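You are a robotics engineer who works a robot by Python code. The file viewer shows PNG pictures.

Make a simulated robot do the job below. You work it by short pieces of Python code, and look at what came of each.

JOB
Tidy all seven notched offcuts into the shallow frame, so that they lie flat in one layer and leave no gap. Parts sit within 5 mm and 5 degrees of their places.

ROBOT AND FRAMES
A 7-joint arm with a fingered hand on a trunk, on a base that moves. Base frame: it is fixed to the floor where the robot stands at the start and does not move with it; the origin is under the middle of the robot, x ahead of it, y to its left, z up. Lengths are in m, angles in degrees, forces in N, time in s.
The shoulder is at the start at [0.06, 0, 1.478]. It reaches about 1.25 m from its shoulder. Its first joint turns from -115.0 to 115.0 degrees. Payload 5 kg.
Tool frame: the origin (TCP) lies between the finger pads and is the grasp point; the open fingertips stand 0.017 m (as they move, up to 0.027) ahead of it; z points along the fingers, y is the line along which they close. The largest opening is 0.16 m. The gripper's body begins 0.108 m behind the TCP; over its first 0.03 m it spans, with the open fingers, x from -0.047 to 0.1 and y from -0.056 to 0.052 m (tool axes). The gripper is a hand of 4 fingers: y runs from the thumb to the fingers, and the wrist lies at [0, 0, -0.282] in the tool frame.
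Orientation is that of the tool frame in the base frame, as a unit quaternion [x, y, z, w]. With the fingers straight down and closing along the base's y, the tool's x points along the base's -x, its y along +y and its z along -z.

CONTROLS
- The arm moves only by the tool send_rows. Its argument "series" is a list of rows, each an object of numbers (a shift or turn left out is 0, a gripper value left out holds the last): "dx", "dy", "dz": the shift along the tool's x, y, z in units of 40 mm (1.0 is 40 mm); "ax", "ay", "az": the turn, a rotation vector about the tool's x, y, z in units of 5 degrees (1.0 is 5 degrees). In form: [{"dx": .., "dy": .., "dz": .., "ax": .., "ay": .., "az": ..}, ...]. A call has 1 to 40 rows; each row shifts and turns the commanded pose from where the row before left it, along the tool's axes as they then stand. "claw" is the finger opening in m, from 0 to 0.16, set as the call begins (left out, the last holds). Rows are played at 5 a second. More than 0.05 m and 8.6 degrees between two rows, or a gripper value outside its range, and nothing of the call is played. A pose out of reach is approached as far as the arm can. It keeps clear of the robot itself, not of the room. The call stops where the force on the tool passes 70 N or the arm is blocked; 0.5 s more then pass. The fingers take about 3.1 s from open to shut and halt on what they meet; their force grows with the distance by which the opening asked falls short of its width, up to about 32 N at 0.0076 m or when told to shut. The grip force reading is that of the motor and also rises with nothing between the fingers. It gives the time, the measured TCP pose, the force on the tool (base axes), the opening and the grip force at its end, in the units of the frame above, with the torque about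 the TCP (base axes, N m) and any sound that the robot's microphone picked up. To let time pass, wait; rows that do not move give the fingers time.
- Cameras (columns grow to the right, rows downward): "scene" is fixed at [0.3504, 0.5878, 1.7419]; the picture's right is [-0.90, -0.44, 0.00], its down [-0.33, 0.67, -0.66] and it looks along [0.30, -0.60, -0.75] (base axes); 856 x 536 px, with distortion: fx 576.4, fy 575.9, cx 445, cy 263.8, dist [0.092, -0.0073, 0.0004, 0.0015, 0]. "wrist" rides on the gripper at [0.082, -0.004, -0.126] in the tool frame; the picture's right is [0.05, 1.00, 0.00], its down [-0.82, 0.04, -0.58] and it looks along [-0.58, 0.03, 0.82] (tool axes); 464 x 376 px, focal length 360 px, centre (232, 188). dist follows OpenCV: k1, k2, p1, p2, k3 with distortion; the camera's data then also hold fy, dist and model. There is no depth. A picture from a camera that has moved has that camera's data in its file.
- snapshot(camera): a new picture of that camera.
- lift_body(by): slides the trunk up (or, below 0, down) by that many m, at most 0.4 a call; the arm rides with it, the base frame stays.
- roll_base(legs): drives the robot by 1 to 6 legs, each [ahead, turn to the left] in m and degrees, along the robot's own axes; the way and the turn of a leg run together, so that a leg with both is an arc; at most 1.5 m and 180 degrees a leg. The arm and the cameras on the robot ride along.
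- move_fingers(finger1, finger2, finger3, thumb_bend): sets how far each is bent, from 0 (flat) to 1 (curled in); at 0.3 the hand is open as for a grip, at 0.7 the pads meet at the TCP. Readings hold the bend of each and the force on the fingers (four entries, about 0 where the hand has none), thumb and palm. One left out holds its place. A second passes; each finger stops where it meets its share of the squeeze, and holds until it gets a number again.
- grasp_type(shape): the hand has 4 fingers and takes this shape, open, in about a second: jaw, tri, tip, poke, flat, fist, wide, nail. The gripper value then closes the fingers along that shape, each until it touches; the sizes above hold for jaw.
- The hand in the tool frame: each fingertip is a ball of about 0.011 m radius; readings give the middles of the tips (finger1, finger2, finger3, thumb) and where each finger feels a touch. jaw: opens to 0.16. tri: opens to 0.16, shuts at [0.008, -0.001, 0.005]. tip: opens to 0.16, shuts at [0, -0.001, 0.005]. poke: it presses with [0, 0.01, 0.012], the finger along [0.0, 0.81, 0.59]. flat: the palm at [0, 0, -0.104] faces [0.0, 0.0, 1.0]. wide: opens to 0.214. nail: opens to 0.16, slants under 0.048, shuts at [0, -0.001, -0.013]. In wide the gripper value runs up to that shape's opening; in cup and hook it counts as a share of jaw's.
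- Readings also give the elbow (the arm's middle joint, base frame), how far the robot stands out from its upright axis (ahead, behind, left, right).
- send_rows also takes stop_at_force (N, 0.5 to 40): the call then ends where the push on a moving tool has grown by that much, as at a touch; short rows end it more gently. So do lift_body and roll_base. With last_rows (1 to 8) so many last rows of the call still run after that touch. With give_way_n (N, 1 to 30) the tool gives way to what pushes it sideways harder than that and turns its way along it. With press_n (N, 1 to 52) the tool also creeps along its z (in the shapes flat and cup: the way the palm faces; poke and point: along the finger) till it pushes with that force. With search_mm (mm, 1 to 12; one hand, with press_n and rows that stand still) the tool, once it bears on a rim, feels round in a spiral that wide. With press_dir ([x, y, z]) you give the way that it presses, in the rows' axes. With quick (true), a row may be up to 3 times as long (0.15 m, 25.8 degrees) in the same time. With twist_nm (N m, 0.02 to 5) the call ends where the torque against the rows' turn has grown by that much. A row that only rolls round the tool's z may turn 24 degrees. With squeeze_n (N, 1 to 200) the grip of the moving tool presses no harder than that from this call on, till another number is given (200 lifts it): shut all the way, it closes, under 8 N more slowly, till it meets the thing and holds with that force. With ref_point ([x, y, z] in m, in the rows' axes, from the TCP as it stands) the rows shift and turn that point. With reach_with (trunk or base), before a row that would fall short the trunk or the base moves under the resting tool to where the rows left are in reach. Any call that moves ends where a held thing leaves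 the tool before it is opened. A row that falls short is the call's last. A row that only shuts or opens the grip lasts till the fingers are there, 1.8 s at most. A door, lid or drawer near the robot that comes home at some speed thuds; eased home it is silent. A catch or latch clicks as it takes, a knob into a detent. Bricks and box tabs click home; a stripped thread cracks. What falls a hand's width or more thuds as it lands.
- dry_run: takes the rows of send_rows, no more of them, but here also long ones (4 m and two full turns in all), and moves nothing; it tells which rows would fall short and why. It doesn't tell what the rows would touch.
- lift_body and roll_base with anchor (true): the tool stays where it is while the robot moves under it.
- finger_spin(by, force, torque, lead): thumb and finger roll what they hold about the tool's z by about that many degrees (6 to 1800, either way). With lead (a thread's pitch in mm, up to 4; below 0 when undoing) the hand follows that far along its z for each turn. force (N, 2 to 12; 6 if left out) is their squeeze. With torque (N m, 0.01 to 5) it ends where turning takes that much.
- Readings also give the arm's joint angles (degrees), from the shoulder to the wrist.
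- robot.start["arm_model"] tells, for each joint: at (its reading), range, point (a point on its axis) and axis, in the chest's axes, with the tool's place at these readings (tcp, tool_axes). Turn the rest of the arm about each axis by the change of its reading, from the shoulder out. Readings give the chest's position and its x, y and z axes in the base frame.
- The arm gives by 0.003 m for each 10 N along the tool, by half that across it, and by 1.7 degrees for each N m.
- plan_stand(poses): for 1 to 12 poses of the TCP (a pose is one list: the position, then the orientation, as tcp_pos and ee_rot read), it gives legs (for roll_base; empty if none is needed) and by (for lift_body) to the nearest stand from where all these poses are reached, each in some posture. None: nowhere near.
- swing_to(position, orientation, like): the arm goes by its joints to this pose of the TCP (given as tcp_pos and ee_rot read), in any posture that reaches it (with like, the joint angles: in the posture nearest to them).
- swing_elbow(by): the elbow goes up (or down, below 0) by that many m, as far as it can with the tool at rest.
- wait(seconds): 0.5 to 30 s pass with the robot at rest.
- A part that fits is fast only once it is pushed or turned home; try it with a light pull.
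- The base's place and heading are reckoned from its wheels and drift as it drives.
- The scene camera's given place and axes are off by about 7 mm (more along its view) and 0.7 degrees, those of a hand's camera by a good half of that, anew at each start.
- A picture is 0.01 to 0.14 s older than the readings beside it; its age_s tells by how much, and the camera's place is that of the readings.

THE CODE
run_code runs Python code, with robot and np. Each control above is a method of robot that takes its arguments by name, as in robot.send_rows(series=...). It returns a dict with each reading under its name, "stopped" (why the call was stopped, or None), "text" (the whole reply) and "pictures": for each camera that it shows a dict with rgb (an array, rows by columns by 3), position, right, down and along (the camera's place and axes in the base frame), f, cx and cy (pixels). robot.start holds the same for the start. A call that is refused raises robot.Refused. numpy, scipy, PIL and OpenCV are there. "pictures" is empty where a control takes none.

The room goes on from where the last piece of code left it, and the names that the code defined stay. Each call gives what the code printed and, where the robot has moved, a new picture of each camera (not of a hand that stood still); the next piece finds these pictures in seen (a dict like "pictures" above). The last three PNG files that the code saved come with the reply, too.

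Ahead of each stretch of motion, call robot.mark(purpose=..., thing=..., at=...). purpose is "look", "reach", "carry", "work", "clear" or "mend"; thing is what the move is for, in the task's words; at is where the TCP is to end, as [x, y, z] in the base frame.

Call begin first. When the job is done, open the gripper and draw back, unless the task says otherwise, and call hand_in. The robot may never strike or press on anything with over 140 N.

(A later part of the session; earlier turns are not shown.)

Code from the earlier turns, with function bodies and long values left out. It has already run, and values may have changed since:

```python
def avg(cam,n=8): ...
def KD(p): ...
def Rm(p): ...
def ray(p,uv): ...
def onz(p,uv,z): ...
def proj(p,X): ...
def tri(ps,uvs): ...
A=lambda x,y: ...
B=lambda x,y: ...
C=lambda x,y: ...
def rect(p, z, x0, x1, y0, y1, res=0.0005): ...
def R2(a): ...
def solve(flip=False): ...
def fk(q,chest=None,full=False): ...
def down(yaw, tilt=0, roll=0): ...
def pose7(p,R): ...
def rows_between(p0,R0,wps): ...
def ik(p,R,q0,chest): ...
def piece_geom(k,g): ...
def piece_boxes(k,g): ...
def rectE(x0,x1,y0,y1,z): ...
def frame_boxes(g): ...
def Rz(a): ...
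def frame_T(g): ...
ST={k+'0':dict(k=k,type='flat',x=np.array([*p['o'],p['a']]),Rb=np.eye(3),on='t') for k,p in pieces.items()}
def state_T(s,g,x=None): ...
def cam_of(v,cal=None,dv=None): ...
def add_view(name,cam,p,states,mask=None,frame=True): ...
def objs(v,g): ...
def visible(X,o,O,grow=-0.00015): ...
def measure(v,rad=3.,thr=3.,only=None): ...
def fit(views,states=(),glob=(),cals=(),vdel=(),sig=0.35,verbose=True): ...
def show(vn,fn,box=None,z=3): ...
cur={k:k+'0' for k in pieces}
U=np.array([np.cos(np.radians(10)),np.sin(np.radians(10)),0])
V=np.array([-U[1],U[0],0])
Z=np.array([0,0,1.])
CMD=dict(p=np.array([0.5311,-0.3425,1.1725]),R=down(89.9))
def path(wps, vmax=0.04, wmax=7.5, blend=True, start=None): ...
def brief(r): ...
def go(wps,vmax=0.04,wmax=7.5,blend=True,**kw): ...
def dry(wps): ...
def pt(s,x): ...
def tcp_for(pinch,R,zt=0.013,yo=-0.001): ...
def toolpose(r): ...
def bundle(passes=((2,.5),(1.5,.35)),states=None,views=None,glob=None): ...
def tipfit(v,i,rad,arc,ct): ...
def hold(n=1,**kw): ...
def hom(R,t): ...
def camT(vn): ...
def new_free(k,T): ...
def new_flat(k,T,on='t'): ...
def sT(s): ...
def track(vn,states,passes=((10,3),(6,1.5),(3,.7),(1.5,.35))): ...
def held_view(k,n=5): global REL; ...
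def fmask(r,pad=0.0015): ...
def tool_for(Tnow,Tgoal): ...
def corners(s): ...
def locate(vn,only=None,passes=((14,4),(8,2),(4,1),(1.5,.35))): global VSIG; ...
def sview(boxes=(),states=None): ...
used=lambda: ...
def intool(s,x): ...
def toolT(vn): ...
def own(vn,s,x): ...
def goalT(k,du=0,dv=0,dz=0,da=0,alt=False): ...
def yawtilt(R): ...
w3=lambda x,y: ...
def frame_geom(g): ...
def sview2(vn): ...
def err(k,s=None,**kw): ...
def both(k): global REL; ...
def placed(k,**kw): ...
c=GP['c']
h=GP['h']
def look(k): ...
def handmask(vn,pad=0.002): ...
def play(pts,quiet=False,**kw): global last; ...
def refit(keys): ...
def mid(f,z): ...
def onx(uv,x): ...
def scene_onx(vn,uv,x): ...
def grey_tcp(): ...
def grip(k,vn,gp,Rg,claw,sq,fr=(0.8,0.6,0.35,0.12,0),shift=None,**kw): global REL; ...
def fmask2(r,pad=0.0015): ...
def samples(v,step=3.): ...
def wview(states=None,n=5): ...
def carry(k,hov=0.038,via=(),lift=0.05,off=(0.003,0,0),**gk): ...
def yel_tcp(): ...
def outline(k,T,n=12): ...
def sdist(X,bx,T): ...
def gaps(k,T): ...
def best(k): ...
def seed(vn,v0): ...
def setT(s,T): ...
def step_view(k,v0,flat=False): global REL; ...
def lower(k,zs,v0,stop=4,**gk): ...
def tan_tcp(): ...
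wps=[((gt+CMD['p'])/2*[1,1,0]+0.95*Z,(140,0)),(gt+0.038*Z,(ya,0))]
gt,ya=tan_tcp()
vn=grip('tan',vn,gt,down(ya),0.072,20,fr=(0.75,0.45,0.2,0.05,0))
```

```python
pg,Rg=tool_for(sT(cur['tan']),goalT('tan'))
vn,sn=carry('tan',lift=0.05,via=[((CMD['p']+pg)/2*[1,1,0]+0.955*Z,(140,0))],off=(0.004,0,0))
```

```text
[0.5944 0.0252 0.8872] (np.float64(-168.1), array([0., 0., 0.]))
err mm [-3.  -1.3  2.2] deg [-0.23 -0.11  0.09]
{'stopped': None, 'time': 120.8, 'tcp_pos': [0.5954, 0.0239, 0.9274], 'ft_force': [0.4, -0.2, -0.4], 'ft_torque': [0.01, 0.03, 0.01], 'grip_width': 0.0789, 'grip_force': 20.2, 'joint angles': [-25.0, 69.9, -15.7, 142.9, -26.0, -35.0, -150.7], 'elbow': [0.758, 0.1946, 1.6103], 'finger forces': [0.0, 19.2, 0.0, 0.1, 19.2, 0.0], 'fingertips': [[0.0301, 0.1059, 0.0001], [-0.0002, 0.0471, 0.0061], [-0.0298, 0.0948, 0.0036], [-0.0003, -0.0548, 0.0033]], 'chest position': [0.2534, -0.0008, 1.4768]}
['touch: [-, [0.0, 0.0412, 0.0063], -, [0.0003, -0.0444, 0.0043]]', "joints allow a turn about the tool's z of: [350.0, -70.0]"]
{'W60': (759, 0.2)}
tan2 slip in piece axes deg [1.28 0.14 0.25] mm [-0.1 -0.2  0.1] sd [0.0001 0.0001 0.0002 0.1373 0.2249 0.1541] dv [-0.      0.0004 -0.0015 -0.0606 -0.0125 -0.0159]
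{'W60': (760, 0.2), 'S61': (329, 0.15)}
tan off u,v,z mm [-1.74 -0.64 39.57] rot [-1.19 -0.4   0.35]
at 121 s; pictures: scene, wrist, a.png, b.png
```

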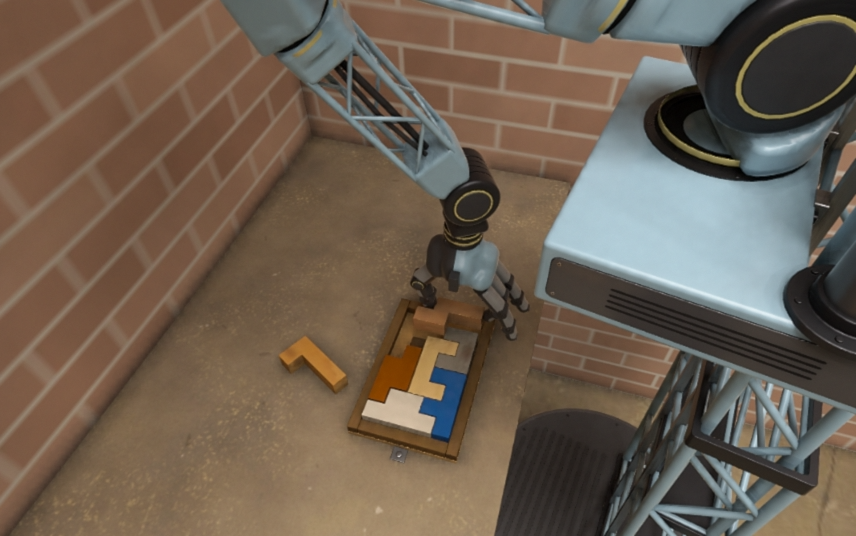

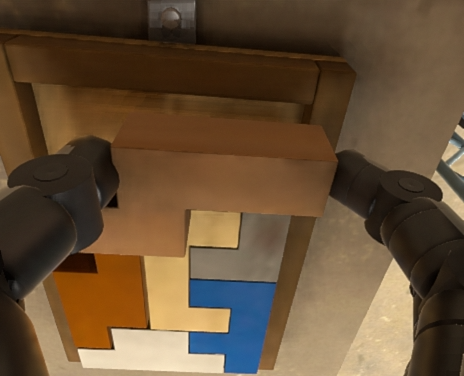

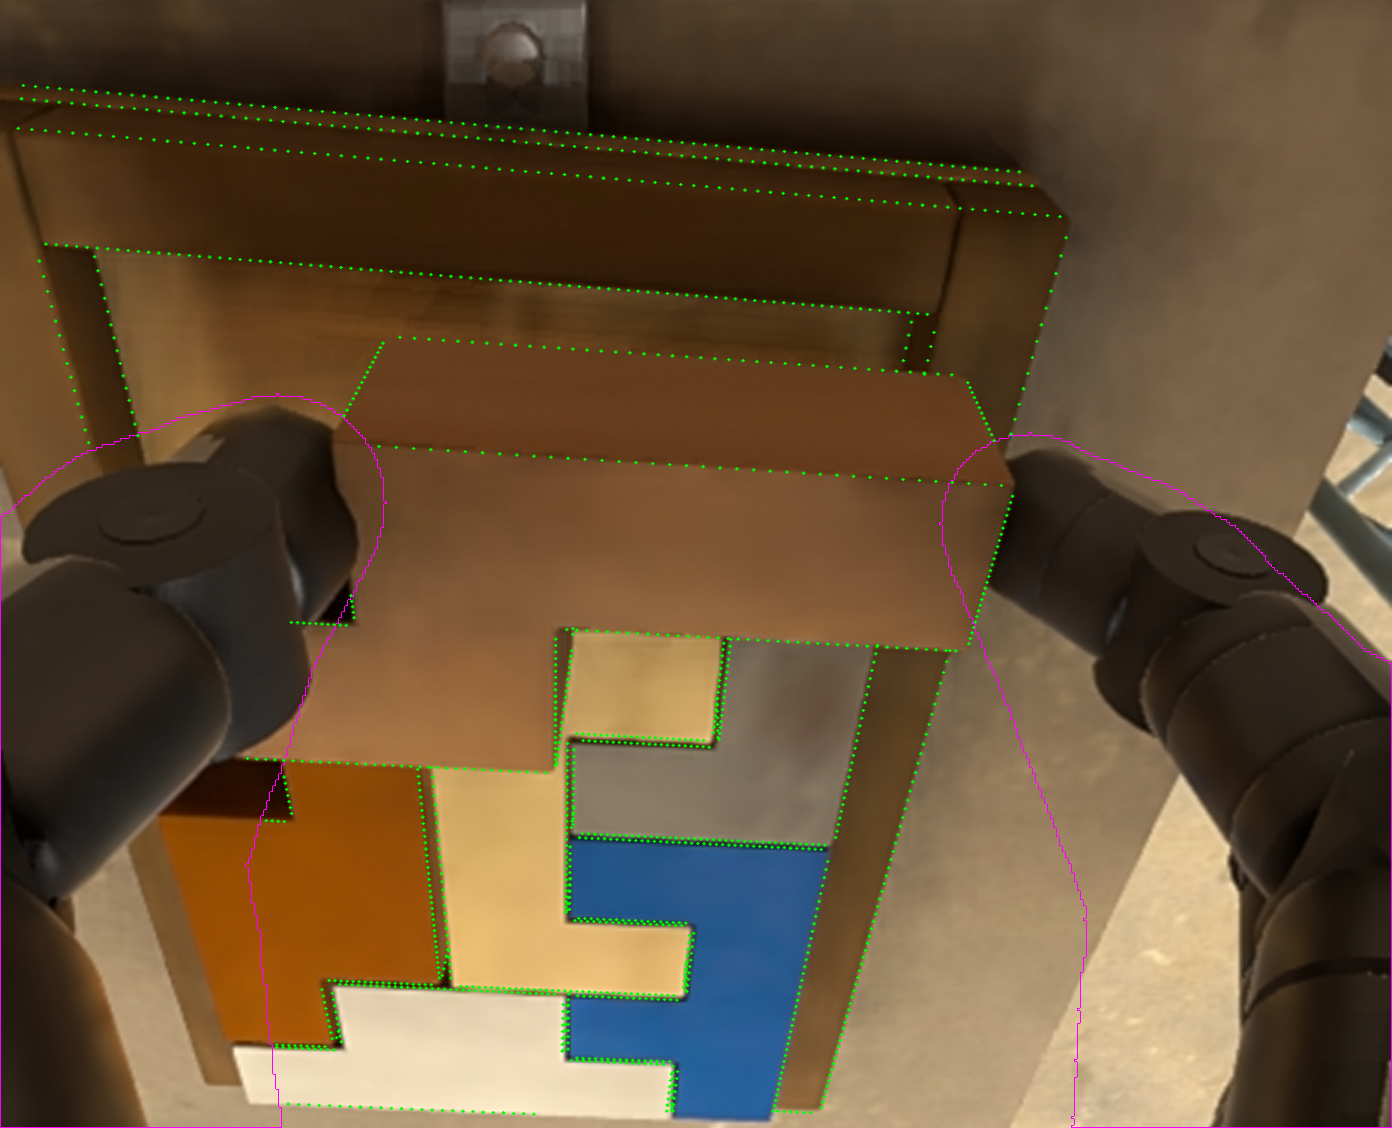

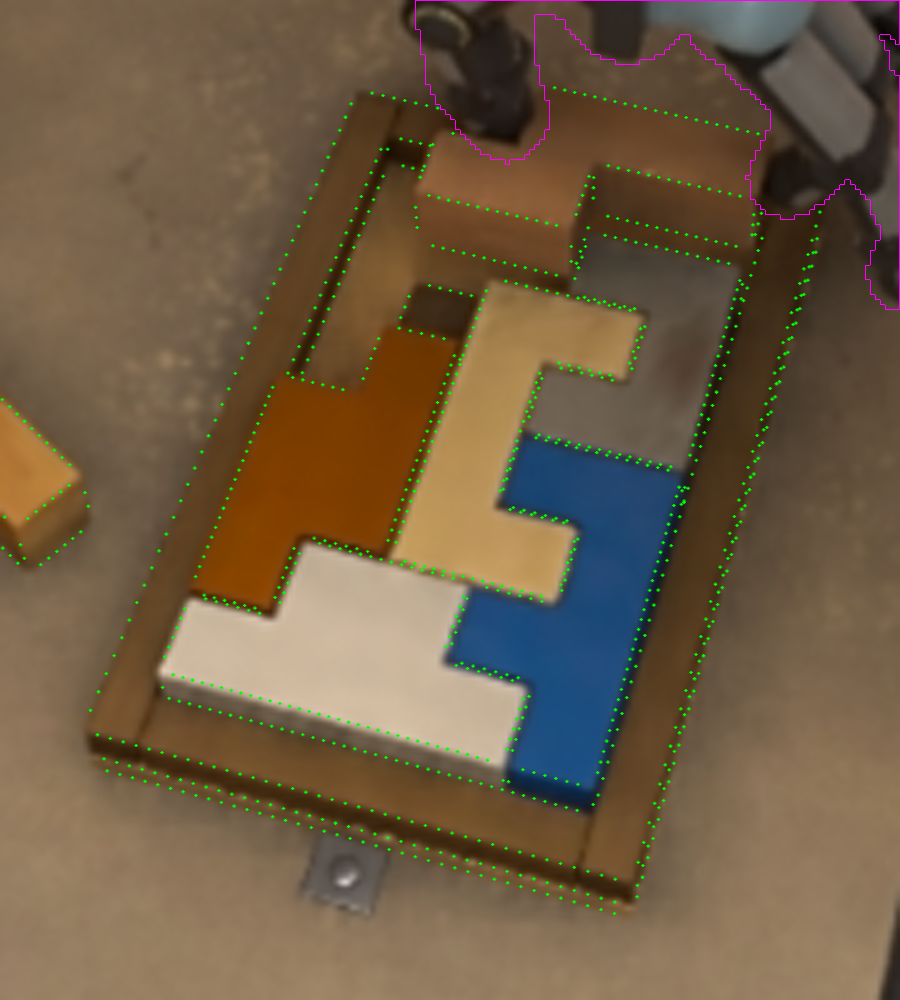

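```python
gk=best('tan')
vn,sn=lower('tan',[0.037,0.034,0.029,0.024,0.0205],vn,du=0.0001,dv=-0.0005,da=0.15)
```

```text
[ 0.34 -0.38  0.  ] {'frame': 1.329, 'blue': 59.984, 'brown': 30.634, 'grey': 1.41, 'white': 117.719, 'yellow': 1.563}
err mm [-2.9 -0.   2.3] deg [0.3  0.03 0.19]
{'stopped': None, 'time': 122.3, 'tcp_pos': [0.5973, 0.0255, 0.9083], 'ft_force': [-0.8, 0.0, -1.1], 'ft_torque': [0.01, 0.01, -0.01], 'grip_width': 0.0789, 'grip_force': 20.4, 'joint angles': [-23.0, 72.1, -14.9, 140.6, -27.9, -35.1, -150.3], 'elbow': [0.766, 0.1818, 1.5923], 'finger forces': [0.0, 19.1, 0.1, 0.0, 19.2, 0.1], 'fingertips': [[0.0301, 0.1059, 0.0001], [-0.0002, 0.0471, 0.0061], [-0.0298, 0.0948, 0.0036], [-0.0003, -0.0548, 0.0033]], 'chest position': [0.2533, -0.0007, 1.4768]}
['touch: [-, [0.0003, 0.0409, 0.0064], -, [0.001, -0.0455, 0.0039]]', "joints allow a turn about the tool's z of: [340.0, -70.0]"]
tan off u,v,z mm [ 0.19  0.55 20.06] rot [ 0.44 -0.01  0.29]
{'frame': 0.839, 'blue': 58.899, 'brown': 29.409, 'grey': 0.631, 'white': 116.387, 'yellow': 0.489} [-0.0005 -0.0006  0.0008 -0.0591  0.0553 -0.0054]
at 122 s; pictures: scene, wrist, a.png, b.png
```

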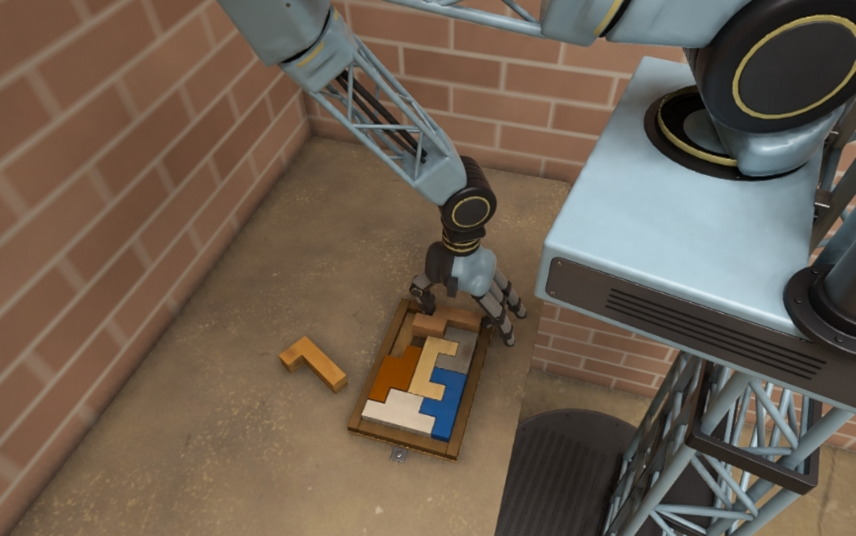

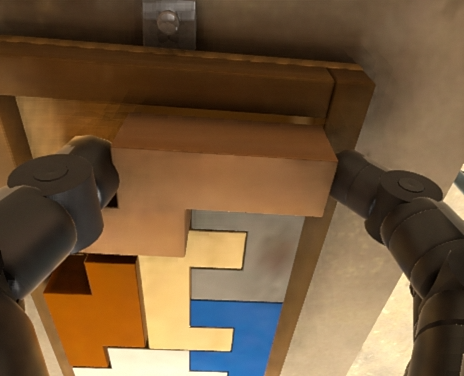

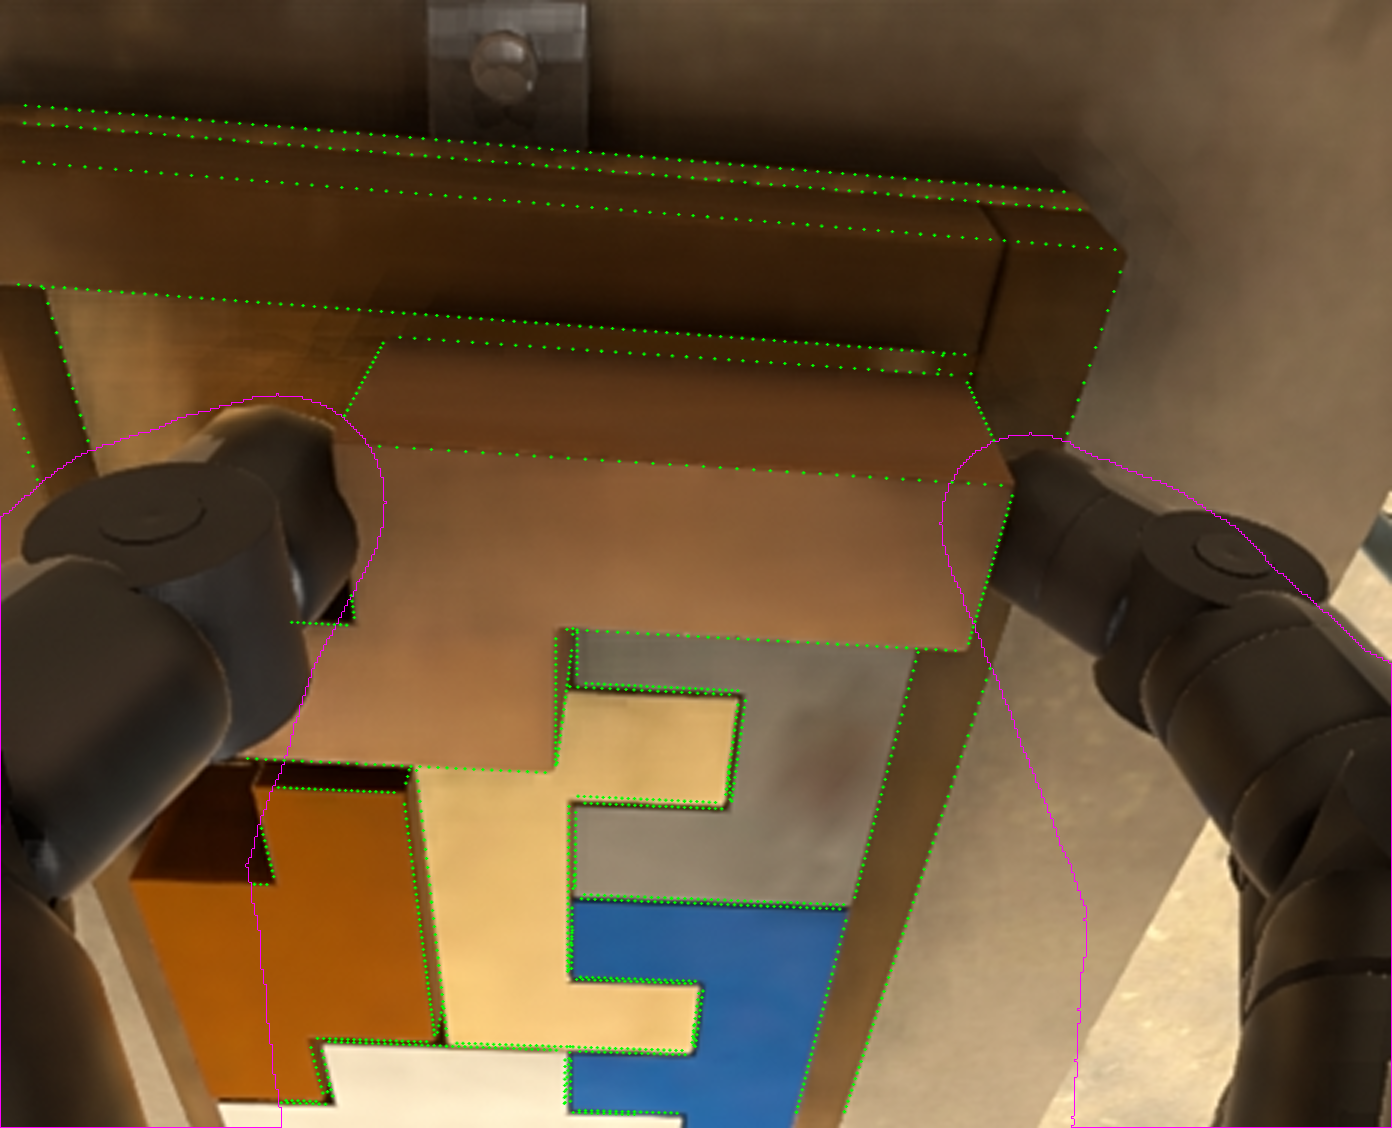

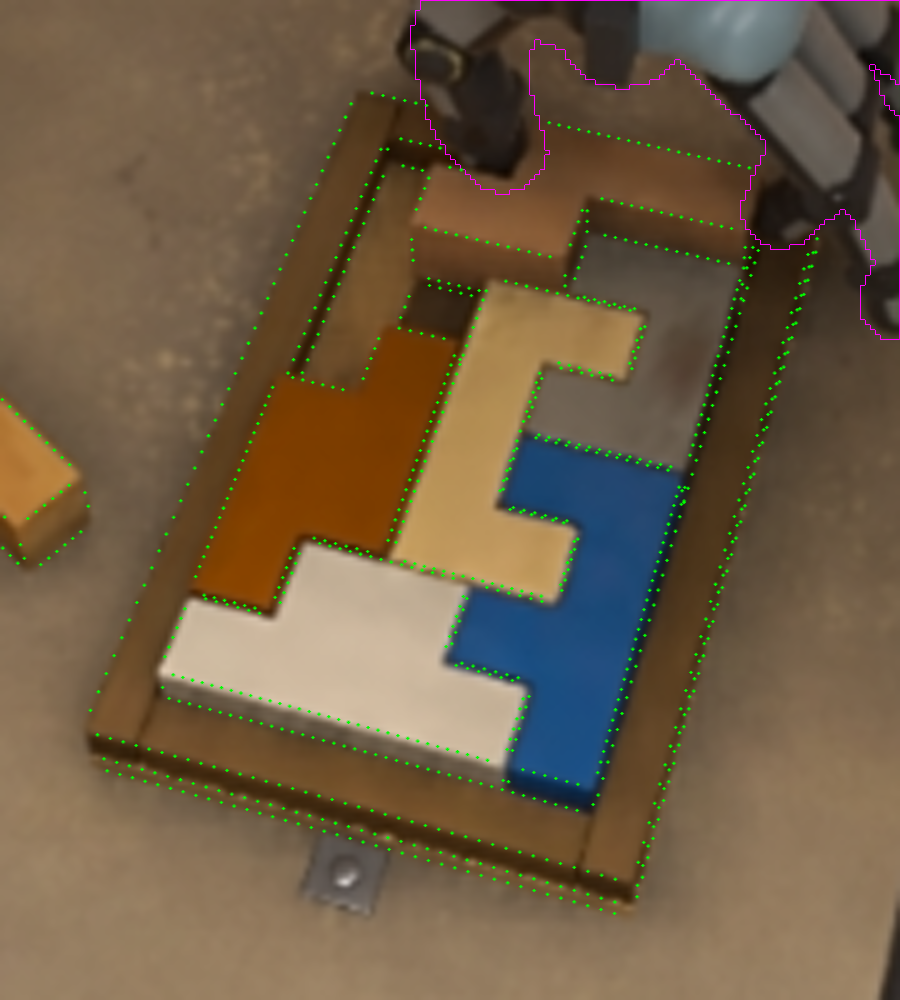

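```python
vn,sn=lower('tan',[0.019,0.015,0.011,0.008,0.0068],vn,stop=3,du=-0.0001,dv=0.0,da=0.1)
```

```text
err mm [-2.5 -0.7  3.1] deg [ 0.18 -0.04  0.06]
{'stopped': None, 'time': 123.8, 'tcp_pos': [0.5975, 0.0243, 0.896], 'ft_force': [0.0, 0.2, -1.3], 'ft_torque': [-0.02, 0.03, 0.0], 'grip_width': 0.0789, 'grip_force': 20.1, 'joint angles': [-23.6, 73.9, -14.8, 139.5, -26.6, -35.8, -149.9], 'elbow': [0.7679, 0.1856, 1.5743], 'finger forces': [0.0, 19.2, 0.1, 0.1, 19.1, 0.1], 'fingertips': [[0.0301, 0.1059, 0.0001], [-0.0002, 0.0471, 0.0061], [-0.0298, 0.0948, 0.0036], [-0.0003, -0.0548, 0.0033]], 'chest position': [0.2534, -0.0008, 1.4768]}
['touch: [-, [0.0006, 0.0406, 0.0059], -, [-0.0003, -0.0451, 0.0036]]', "joints allow a turn about the tool's z of: [330.0, -70.0]"]
tan off u,v,z mm [ 0.08 -0.98  7.19] rot [-0.19 -0.13 -0.19]
{'frame': 0.645, 'blue': 60.579, 'brown': 31.344, 'grey': 1.416, 'white': 118.319, 'yellow': 2.162} [ 0.0006 -0.0002 -0.0007 -0.0338  0.0597 -0.014 ]
at 124 s; pictures: scene, wrist, a.png, b.png
```

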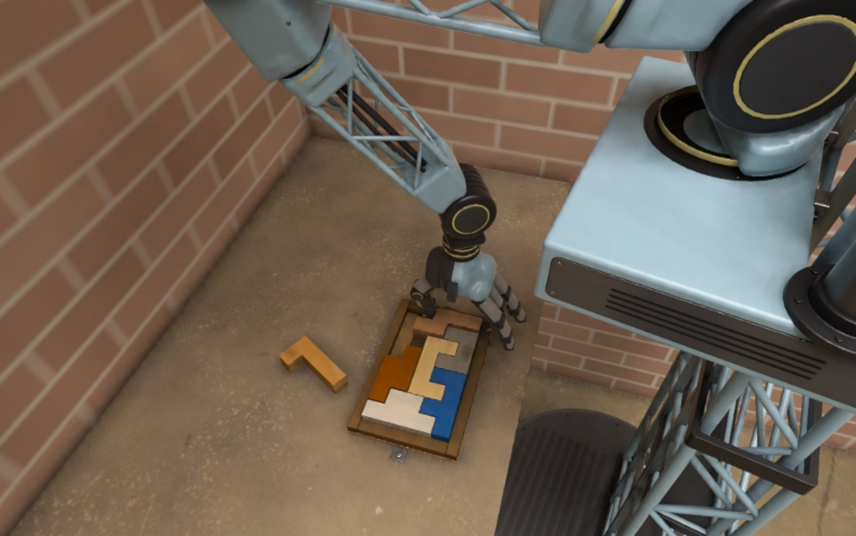

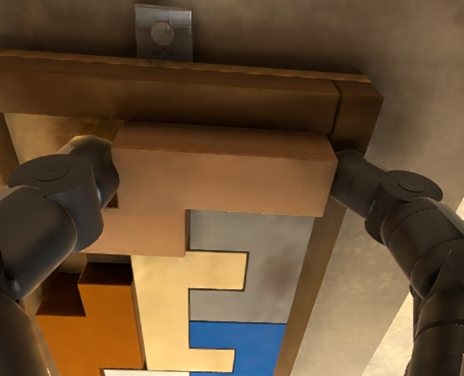

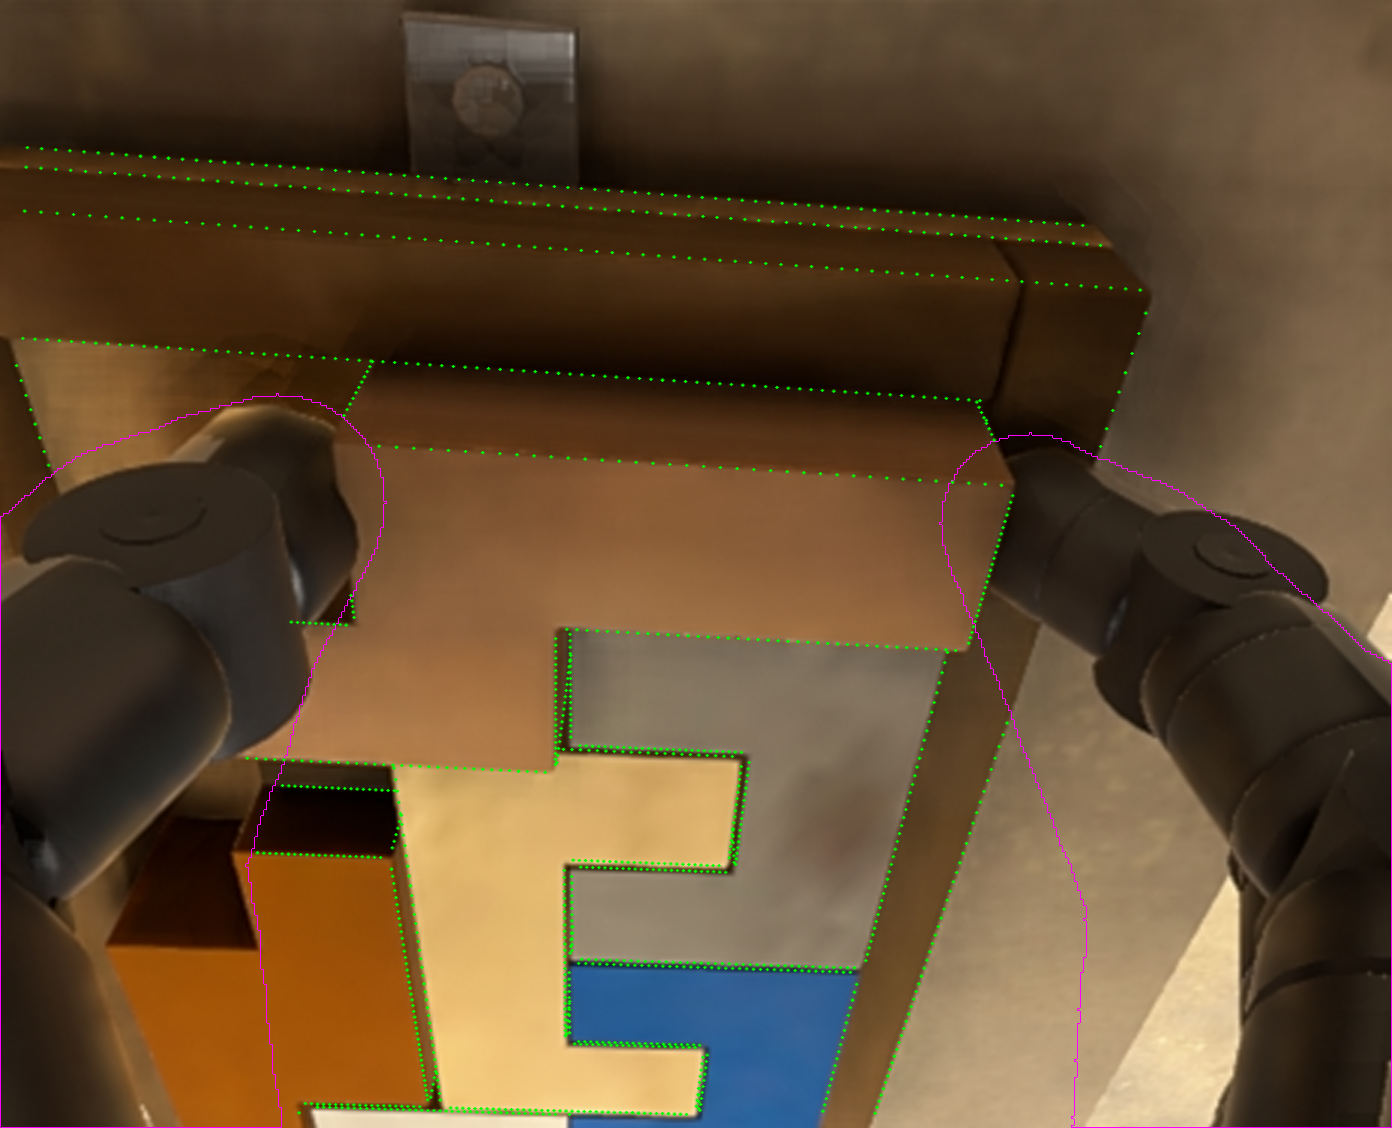

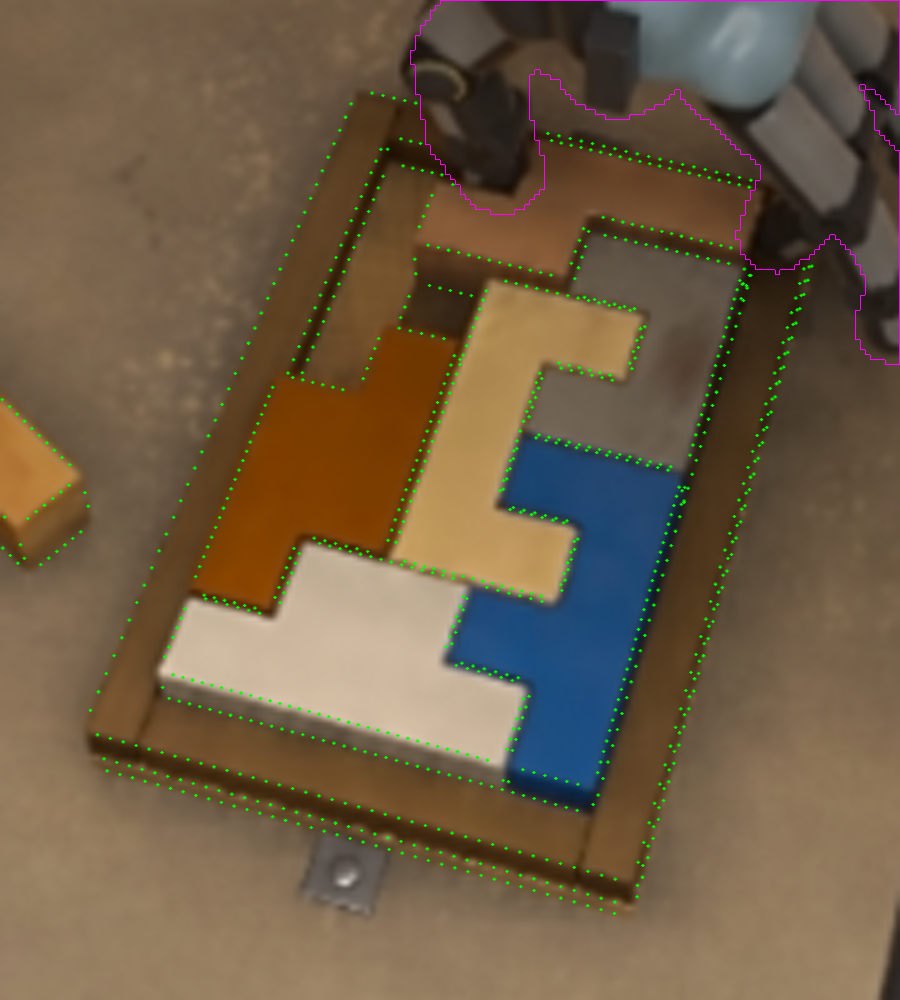

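```python
vn,sn=lower('tan',[0.0062],vn,stop=3,du=-0.0004,dv=0.0003,da=0.1)
```

```text
err mm [-2.2 -0.2  2.8] deg [-0.19  0.26  0.19]
{'stopped': None, 'time': 124.3, 'tcp_pos': [0.5972, 0.0259, 0.8947], 'ft_force': [0.3, -0.9, -0.3], 'ft_torque': [-0.03, 0.03, -0.01], 'grip_width': 0.0789, 'grip_force': 20.1, 'joint angles': [-23.9, 73.9, -14.7, 139.2, -26.9, -34.9, -149.8], 'elbow': [0.7684, 0.1873, 1.5774], 'finger forces': [0.0, 19.6, 0.0, 0.1, 19.1, 0.1], 'fingertips': [[0.0301, 0.1059, 0.0001], [-0.0002, 0.0471, 0.0061], [-0.0298, 0.0948, 0.0036], [-0.0003, -0.0548, 0.0033]], 'chest position': [0.2534, -0.0006, 1.4768]}
['touch: [-, [0.0001, 0.041, 0.0064], -, [-0.0004, -0.0447, 0.0035]]', "joints allow a turn about the tool's z of: [330.0, -70.0]"]
tan off u,v,z mm [-0.43  0.45  5.78] rot [-0.6   0.43  0.37]
{'frame': 0.841, 'blue': 59.148, 'brown': 29.626, 'grey': 0.825, 'white': 116.571, 'yellow': 0.744} [-0.0011  0.0008  0.0002 -0.0148  0.0705 -0.0362]
at 124 s; pictures: scene, wrist, a.png, b.png
```

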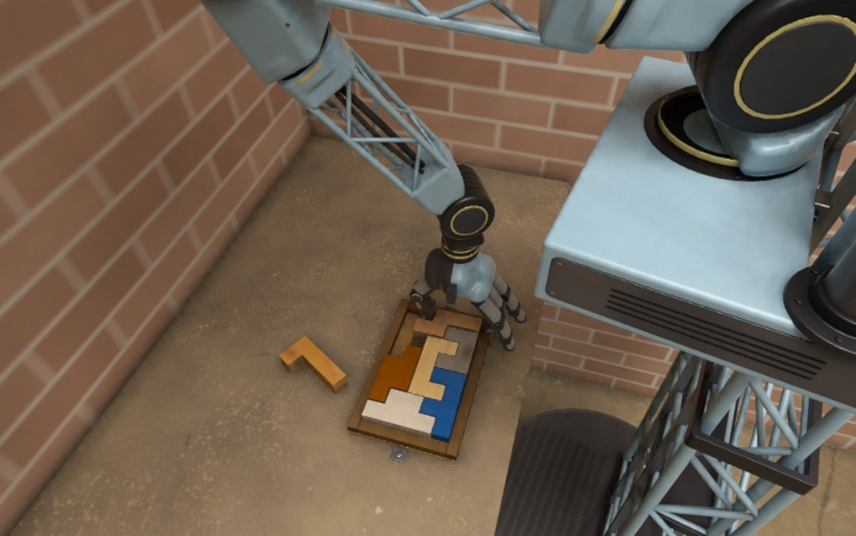

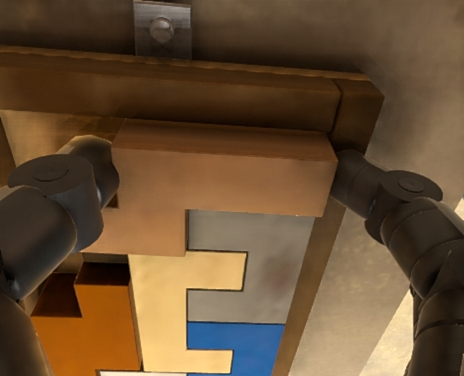

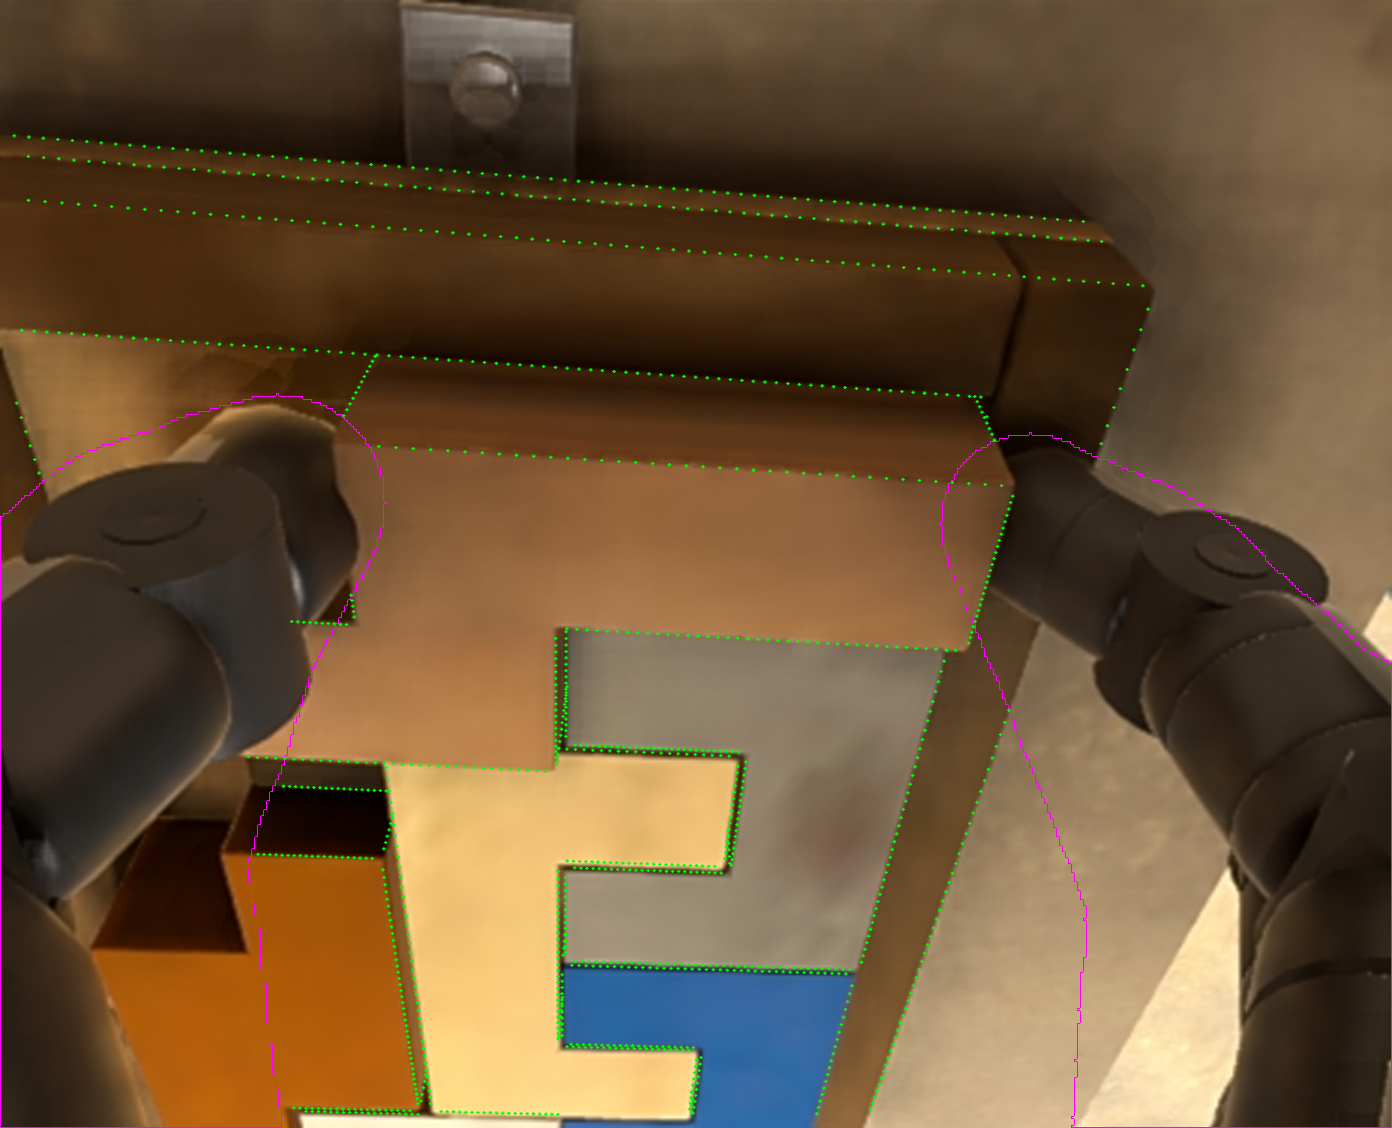

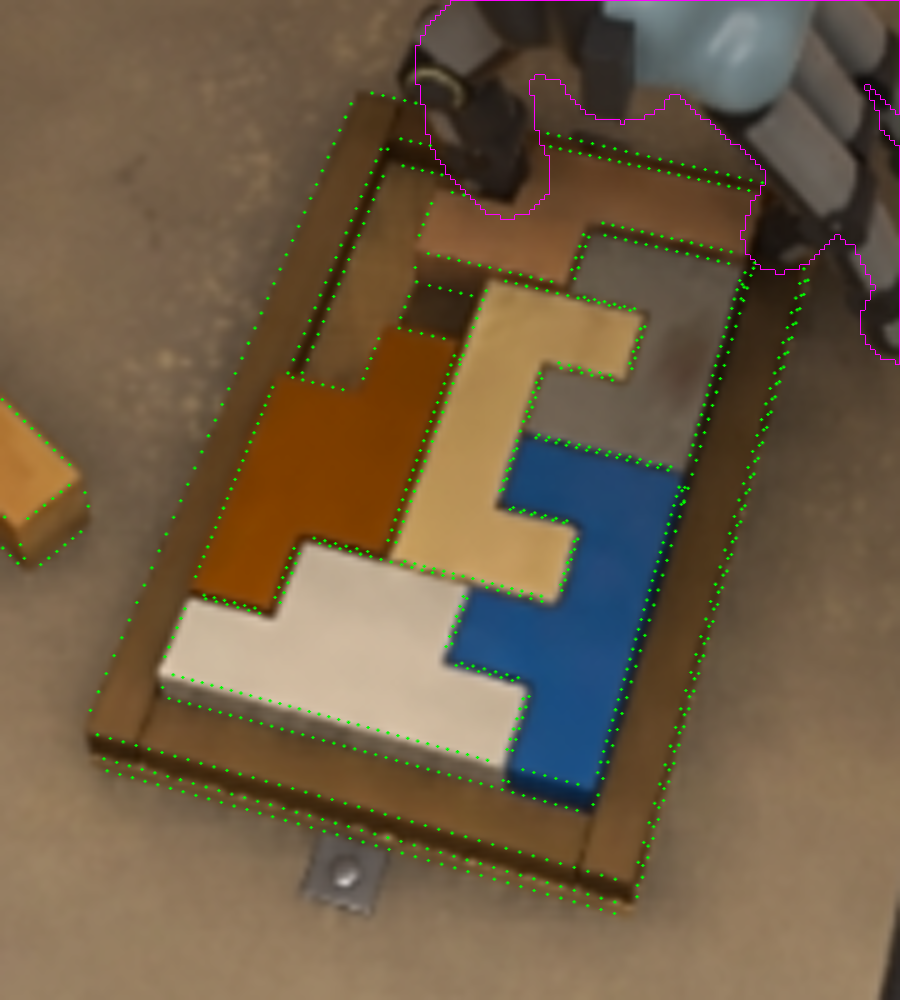

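```python
robot.mark(purpose='clear',thing='tan notched offcut',at=(CMD['p']+0.05*Z).tolist())
r=hold(1,claw=0.097)
vn,sn=step_view('tan',vn,flat=True)
gk=best('orange')
```

```text
err mm [-2.3 -0.5  2.7] deg [-0.19  0.26  0.19]
{'stopped': None, 'time': 126.0, 'tcp_pos': [0.5971, 0.0256, 0.8946], 'ft_force': [0.4, -0.3, 0.0], 'ft_torque': [-0.02, 0.0, -0.05], 'grip_width': 0.0978, 'grip_force': 0.0, 'joint angles': [-23.9, 73.9, -14.7, 139.2, -26.9, -35.0, -149.9], 'elbow': [0.7659, 0.189, 1.5765], 'finger forces': [0.0, 0.0, 0.0, 0.0, 0.1, 0.0], 'fingertips': [[0.0303, 0.1224, -0.0117], [-0.0002, 0.0594, 0.0057], [-0.0297, 0.1238, -0.0142], [-0.0004, -0.0627, 0.0046]], 'chest position': [0.2534, -0.0009, 1.4768]}
['mean force: [0.08, 0.33, 0.62]', "joints allow a turn about the tool's z of: [330.0, -70.0]"]
tan off u,v,z mm [-0.51 -0.07  0.  ] rot [ 0.    0.   -0.01]
{'frame': 1.075, 'blue': 59.657, 'brown': 30.337, 'grey': 0.811, 'white': 117.413, 'yellow': 1.252} [ 0.0001 -0.0003 -0.0001 -0.0025  0.0492 -0.0297]
[ 0.56 -0.66 -0.  ] {'frame': 1.027, 'blue': 60.192, 'brown': 1.024, 'grey': 30.944, 'white': 60.137, 'tan': 1.976, 'yellow': 31.111}
at 126 s; pictures: scene, wrist, a.png, b.png
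```

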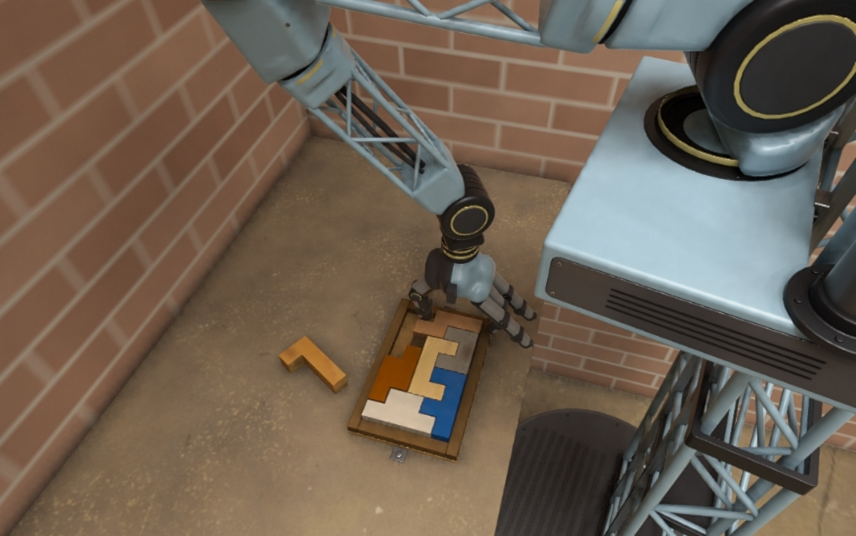

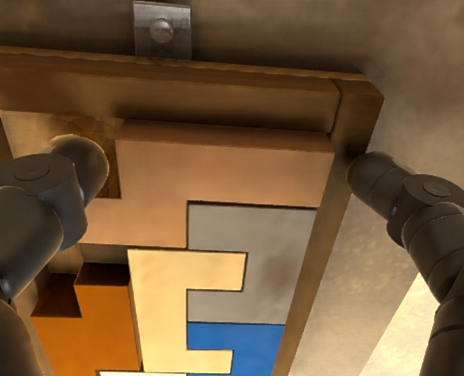

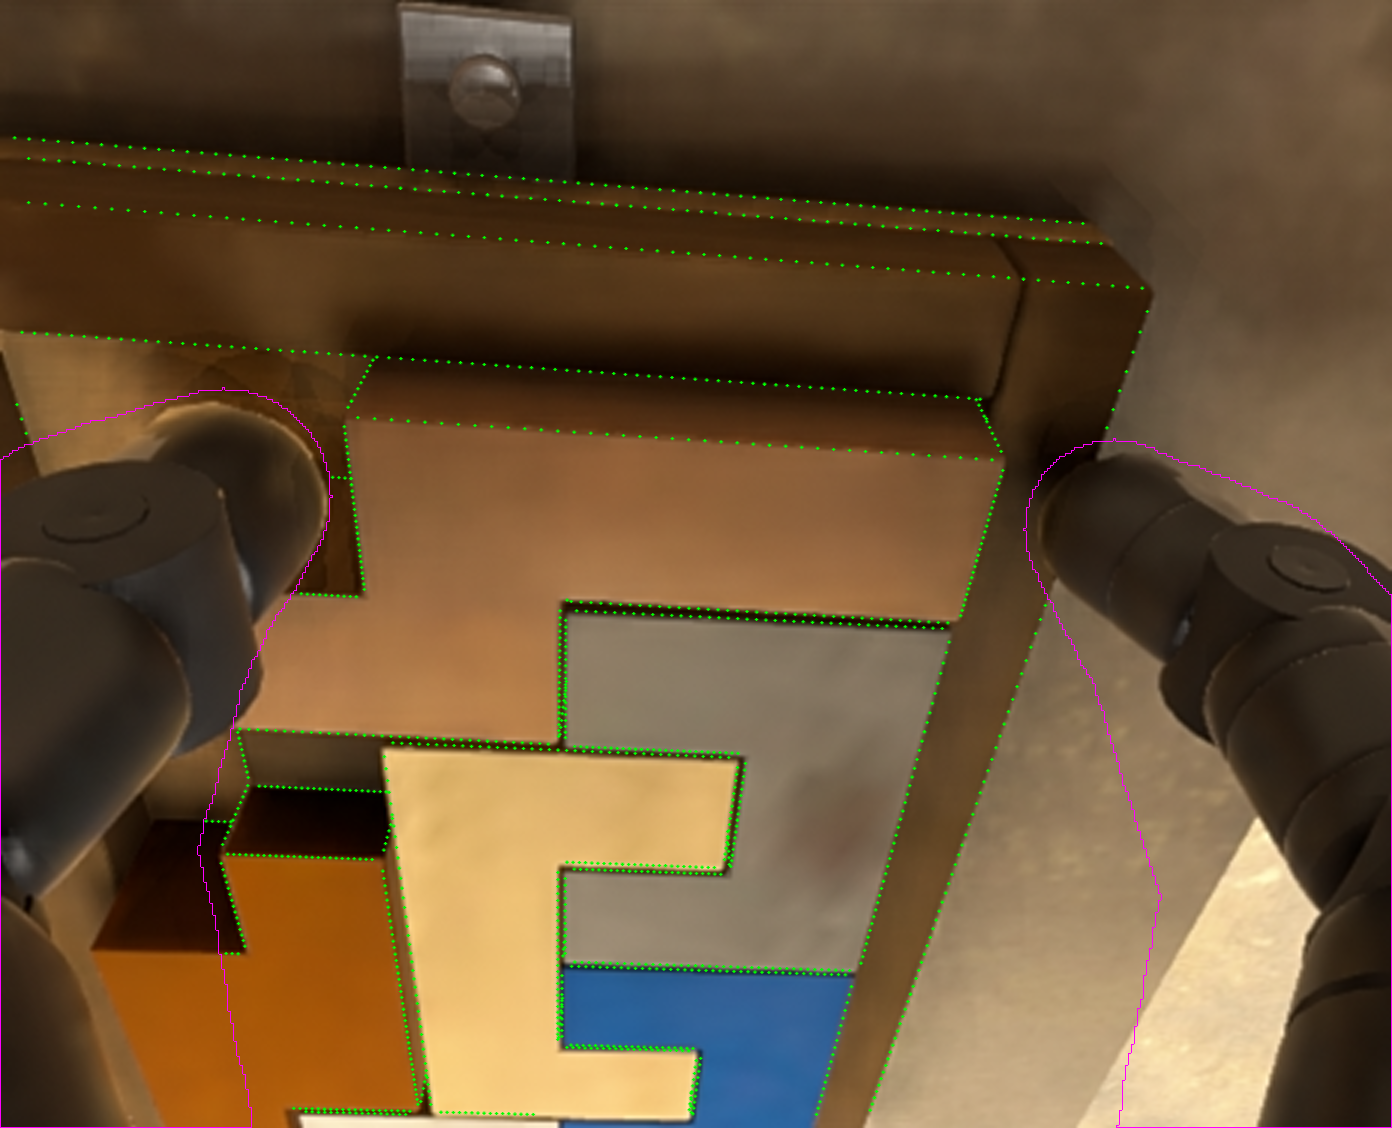

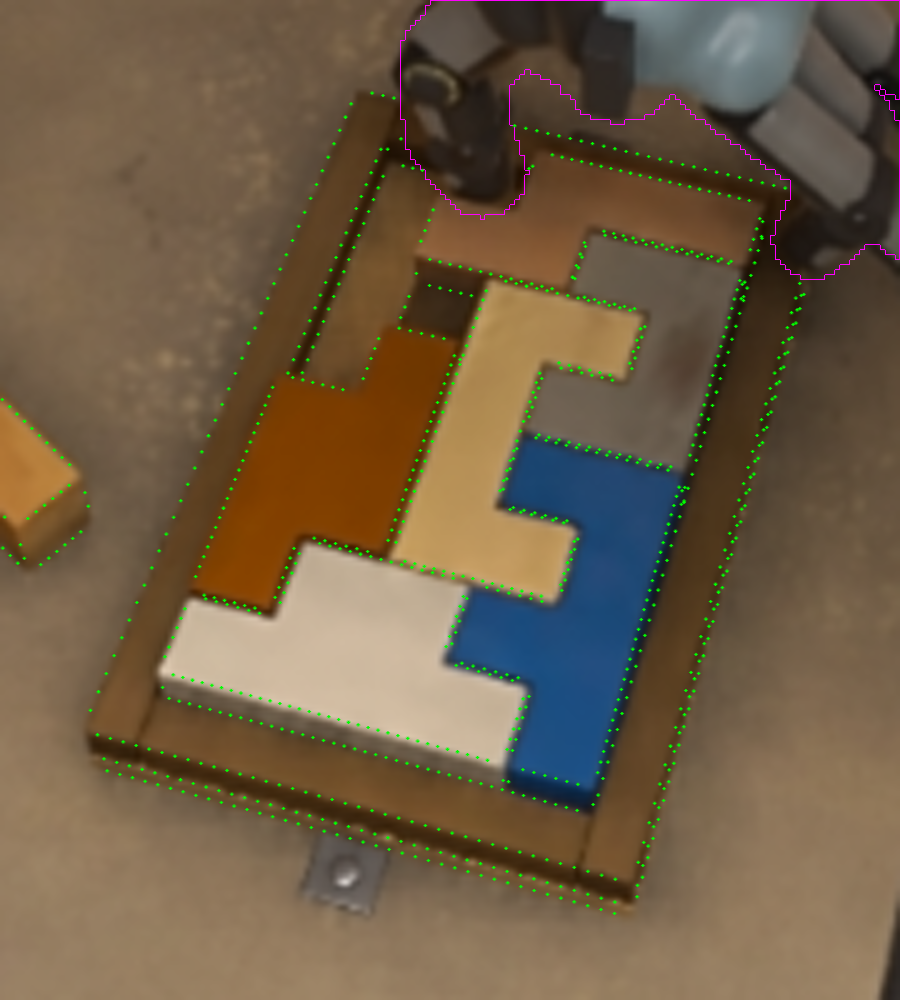

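```python
def or_tcp():
    s=cur['orange'];ya=ST[s]['x'][2]+90
    return tcp_for(pt(s,[2.0*c,0.5*c,h/2-0.009]),down(ya,-12),zt=0.005,yo=-0.002),ya
go1,ya=or_tcp();print(go1,ya)
sp=0.89*U+0.06*V+[0,0,0.908]
ch=(np.array([0.253,0,1.478]),np.eye(3))
for Ys in (190,170,150):
    print('Ys',Ys)
    q=np.array([-20,65,0,110,0,5,-50.])
    seq=[(go1,ya,-12),(sp+0.1*Z,(ya+Ys)/2,33),(sp,Ys,78),(sp+0.11*Z,Ys,65),(sp+0.13*Z,Ys-45,40),(sp+0.13*Z,Ys-90,25),(sp+0.13*Z,Ys-135,40),(sp+0.11*Z,Ys-180,70),(sp+0.014*Z,Ys-180,82)]
    for p,y,t in seq:
        q,e=ik(p,down(y,t),q,ch);print(round(y),t,q.round(0),round(e,1))
    dry([(CMD['p']+0.06*Z,CMD['R']),(go1+0.07*Z,(130,-6))]+[(p,(y,t)) for p,y,t in seq])
```

```text
[0.7819 0.2015 0.8768] 71.85453020476702
Ys 190
72 -12 [-32.  69.  -4. 118.  18. -16. -59.] 0.0
131 33 [-26.  68.  -1.  83.  -9.  61. -99.] 0.0
190 78 [ -45.   96.   -3.   62.  -52.   89. -109.] 0.0
190 65 [ -42.   76.    0.   85.  -52.   76. -107.] 0.0
145 40 [ -28.   68.    1.   82.  -19.   69. -103.] 0.0
100 25 [-19.  61.   0.  91.   5.  52. -84.] 0.0
55 40 [ -8.  65.   1.  89.  30.  61. -69.] 0.0
10 70 [  6.  75.   2.  97.  71.  71. -81.] 0.0
10 82 [  6.  93.   1.  79.  72.  84. -82.] 0.0
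every row is in reach

Ys 170
72 -12 [-32.  69.  -4. 118.  18. -16. -59.] 0.0
121 33 [-24.  68.  -1.  82.  -4.  62. -95.] 0.0
170 78 [ -40.  103.   -2.   42.  -40.  104. -113.] 0.0
170 65 [ -38.   80.    0.   71.  -38.   87. -109.] 0.0
125 40 [-24.  69.   1.  78.  -8.  73. -96.] 0.0
80 25 [-16.  60.  -0.  93.  14.  50. -75.] 0.0
35 40 [ -5.  62.   1.  98.  44.  52. -67.] 0.0
-10 70 [  7.  74.   2. 109.  95.  68. -93.] 0.0
-10 82 [  8.  91.   1.  93.  93.  81. -94.] 0.0
every row is in reach

Ys 150
72 -12 [-32.  69.  -4. 118.  18. -16. -59.] 0.0
111 33 [-21.  68.  -0.  82.   1.  63. -90.] 0.0
150 78 [ -41.  112.  -31.   24.   -0.  115. -120.] 12.0
150 65 [ -34.   84.   -3.   59.  -22.   97. -108.] 0.0
105 40 [-20.  69.  -0.  77.   3.  74. -87.] 0.0
60 25 [-13.  59.  -0.  97.  25.  45. -67.] 0.0
15 40 [ -2.  60.   1. 107.  63.  43. -70.] 0.0
-30 70 [   4.   74.    2.  120.  121.   75. -104.] 0.0
-30 82 [   5.   92.    1.  104.  117.   88. -104.] 0.0
would fall short: row 5 (row 5: the arm would meet the robot's body; short by 0.013 m and 8.0 degrees; another posture of the arm reaches the last pose; with reach_with the robot looks for a place from which the rows are in reach)
at 126 s; pictures: scene, wrist
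```

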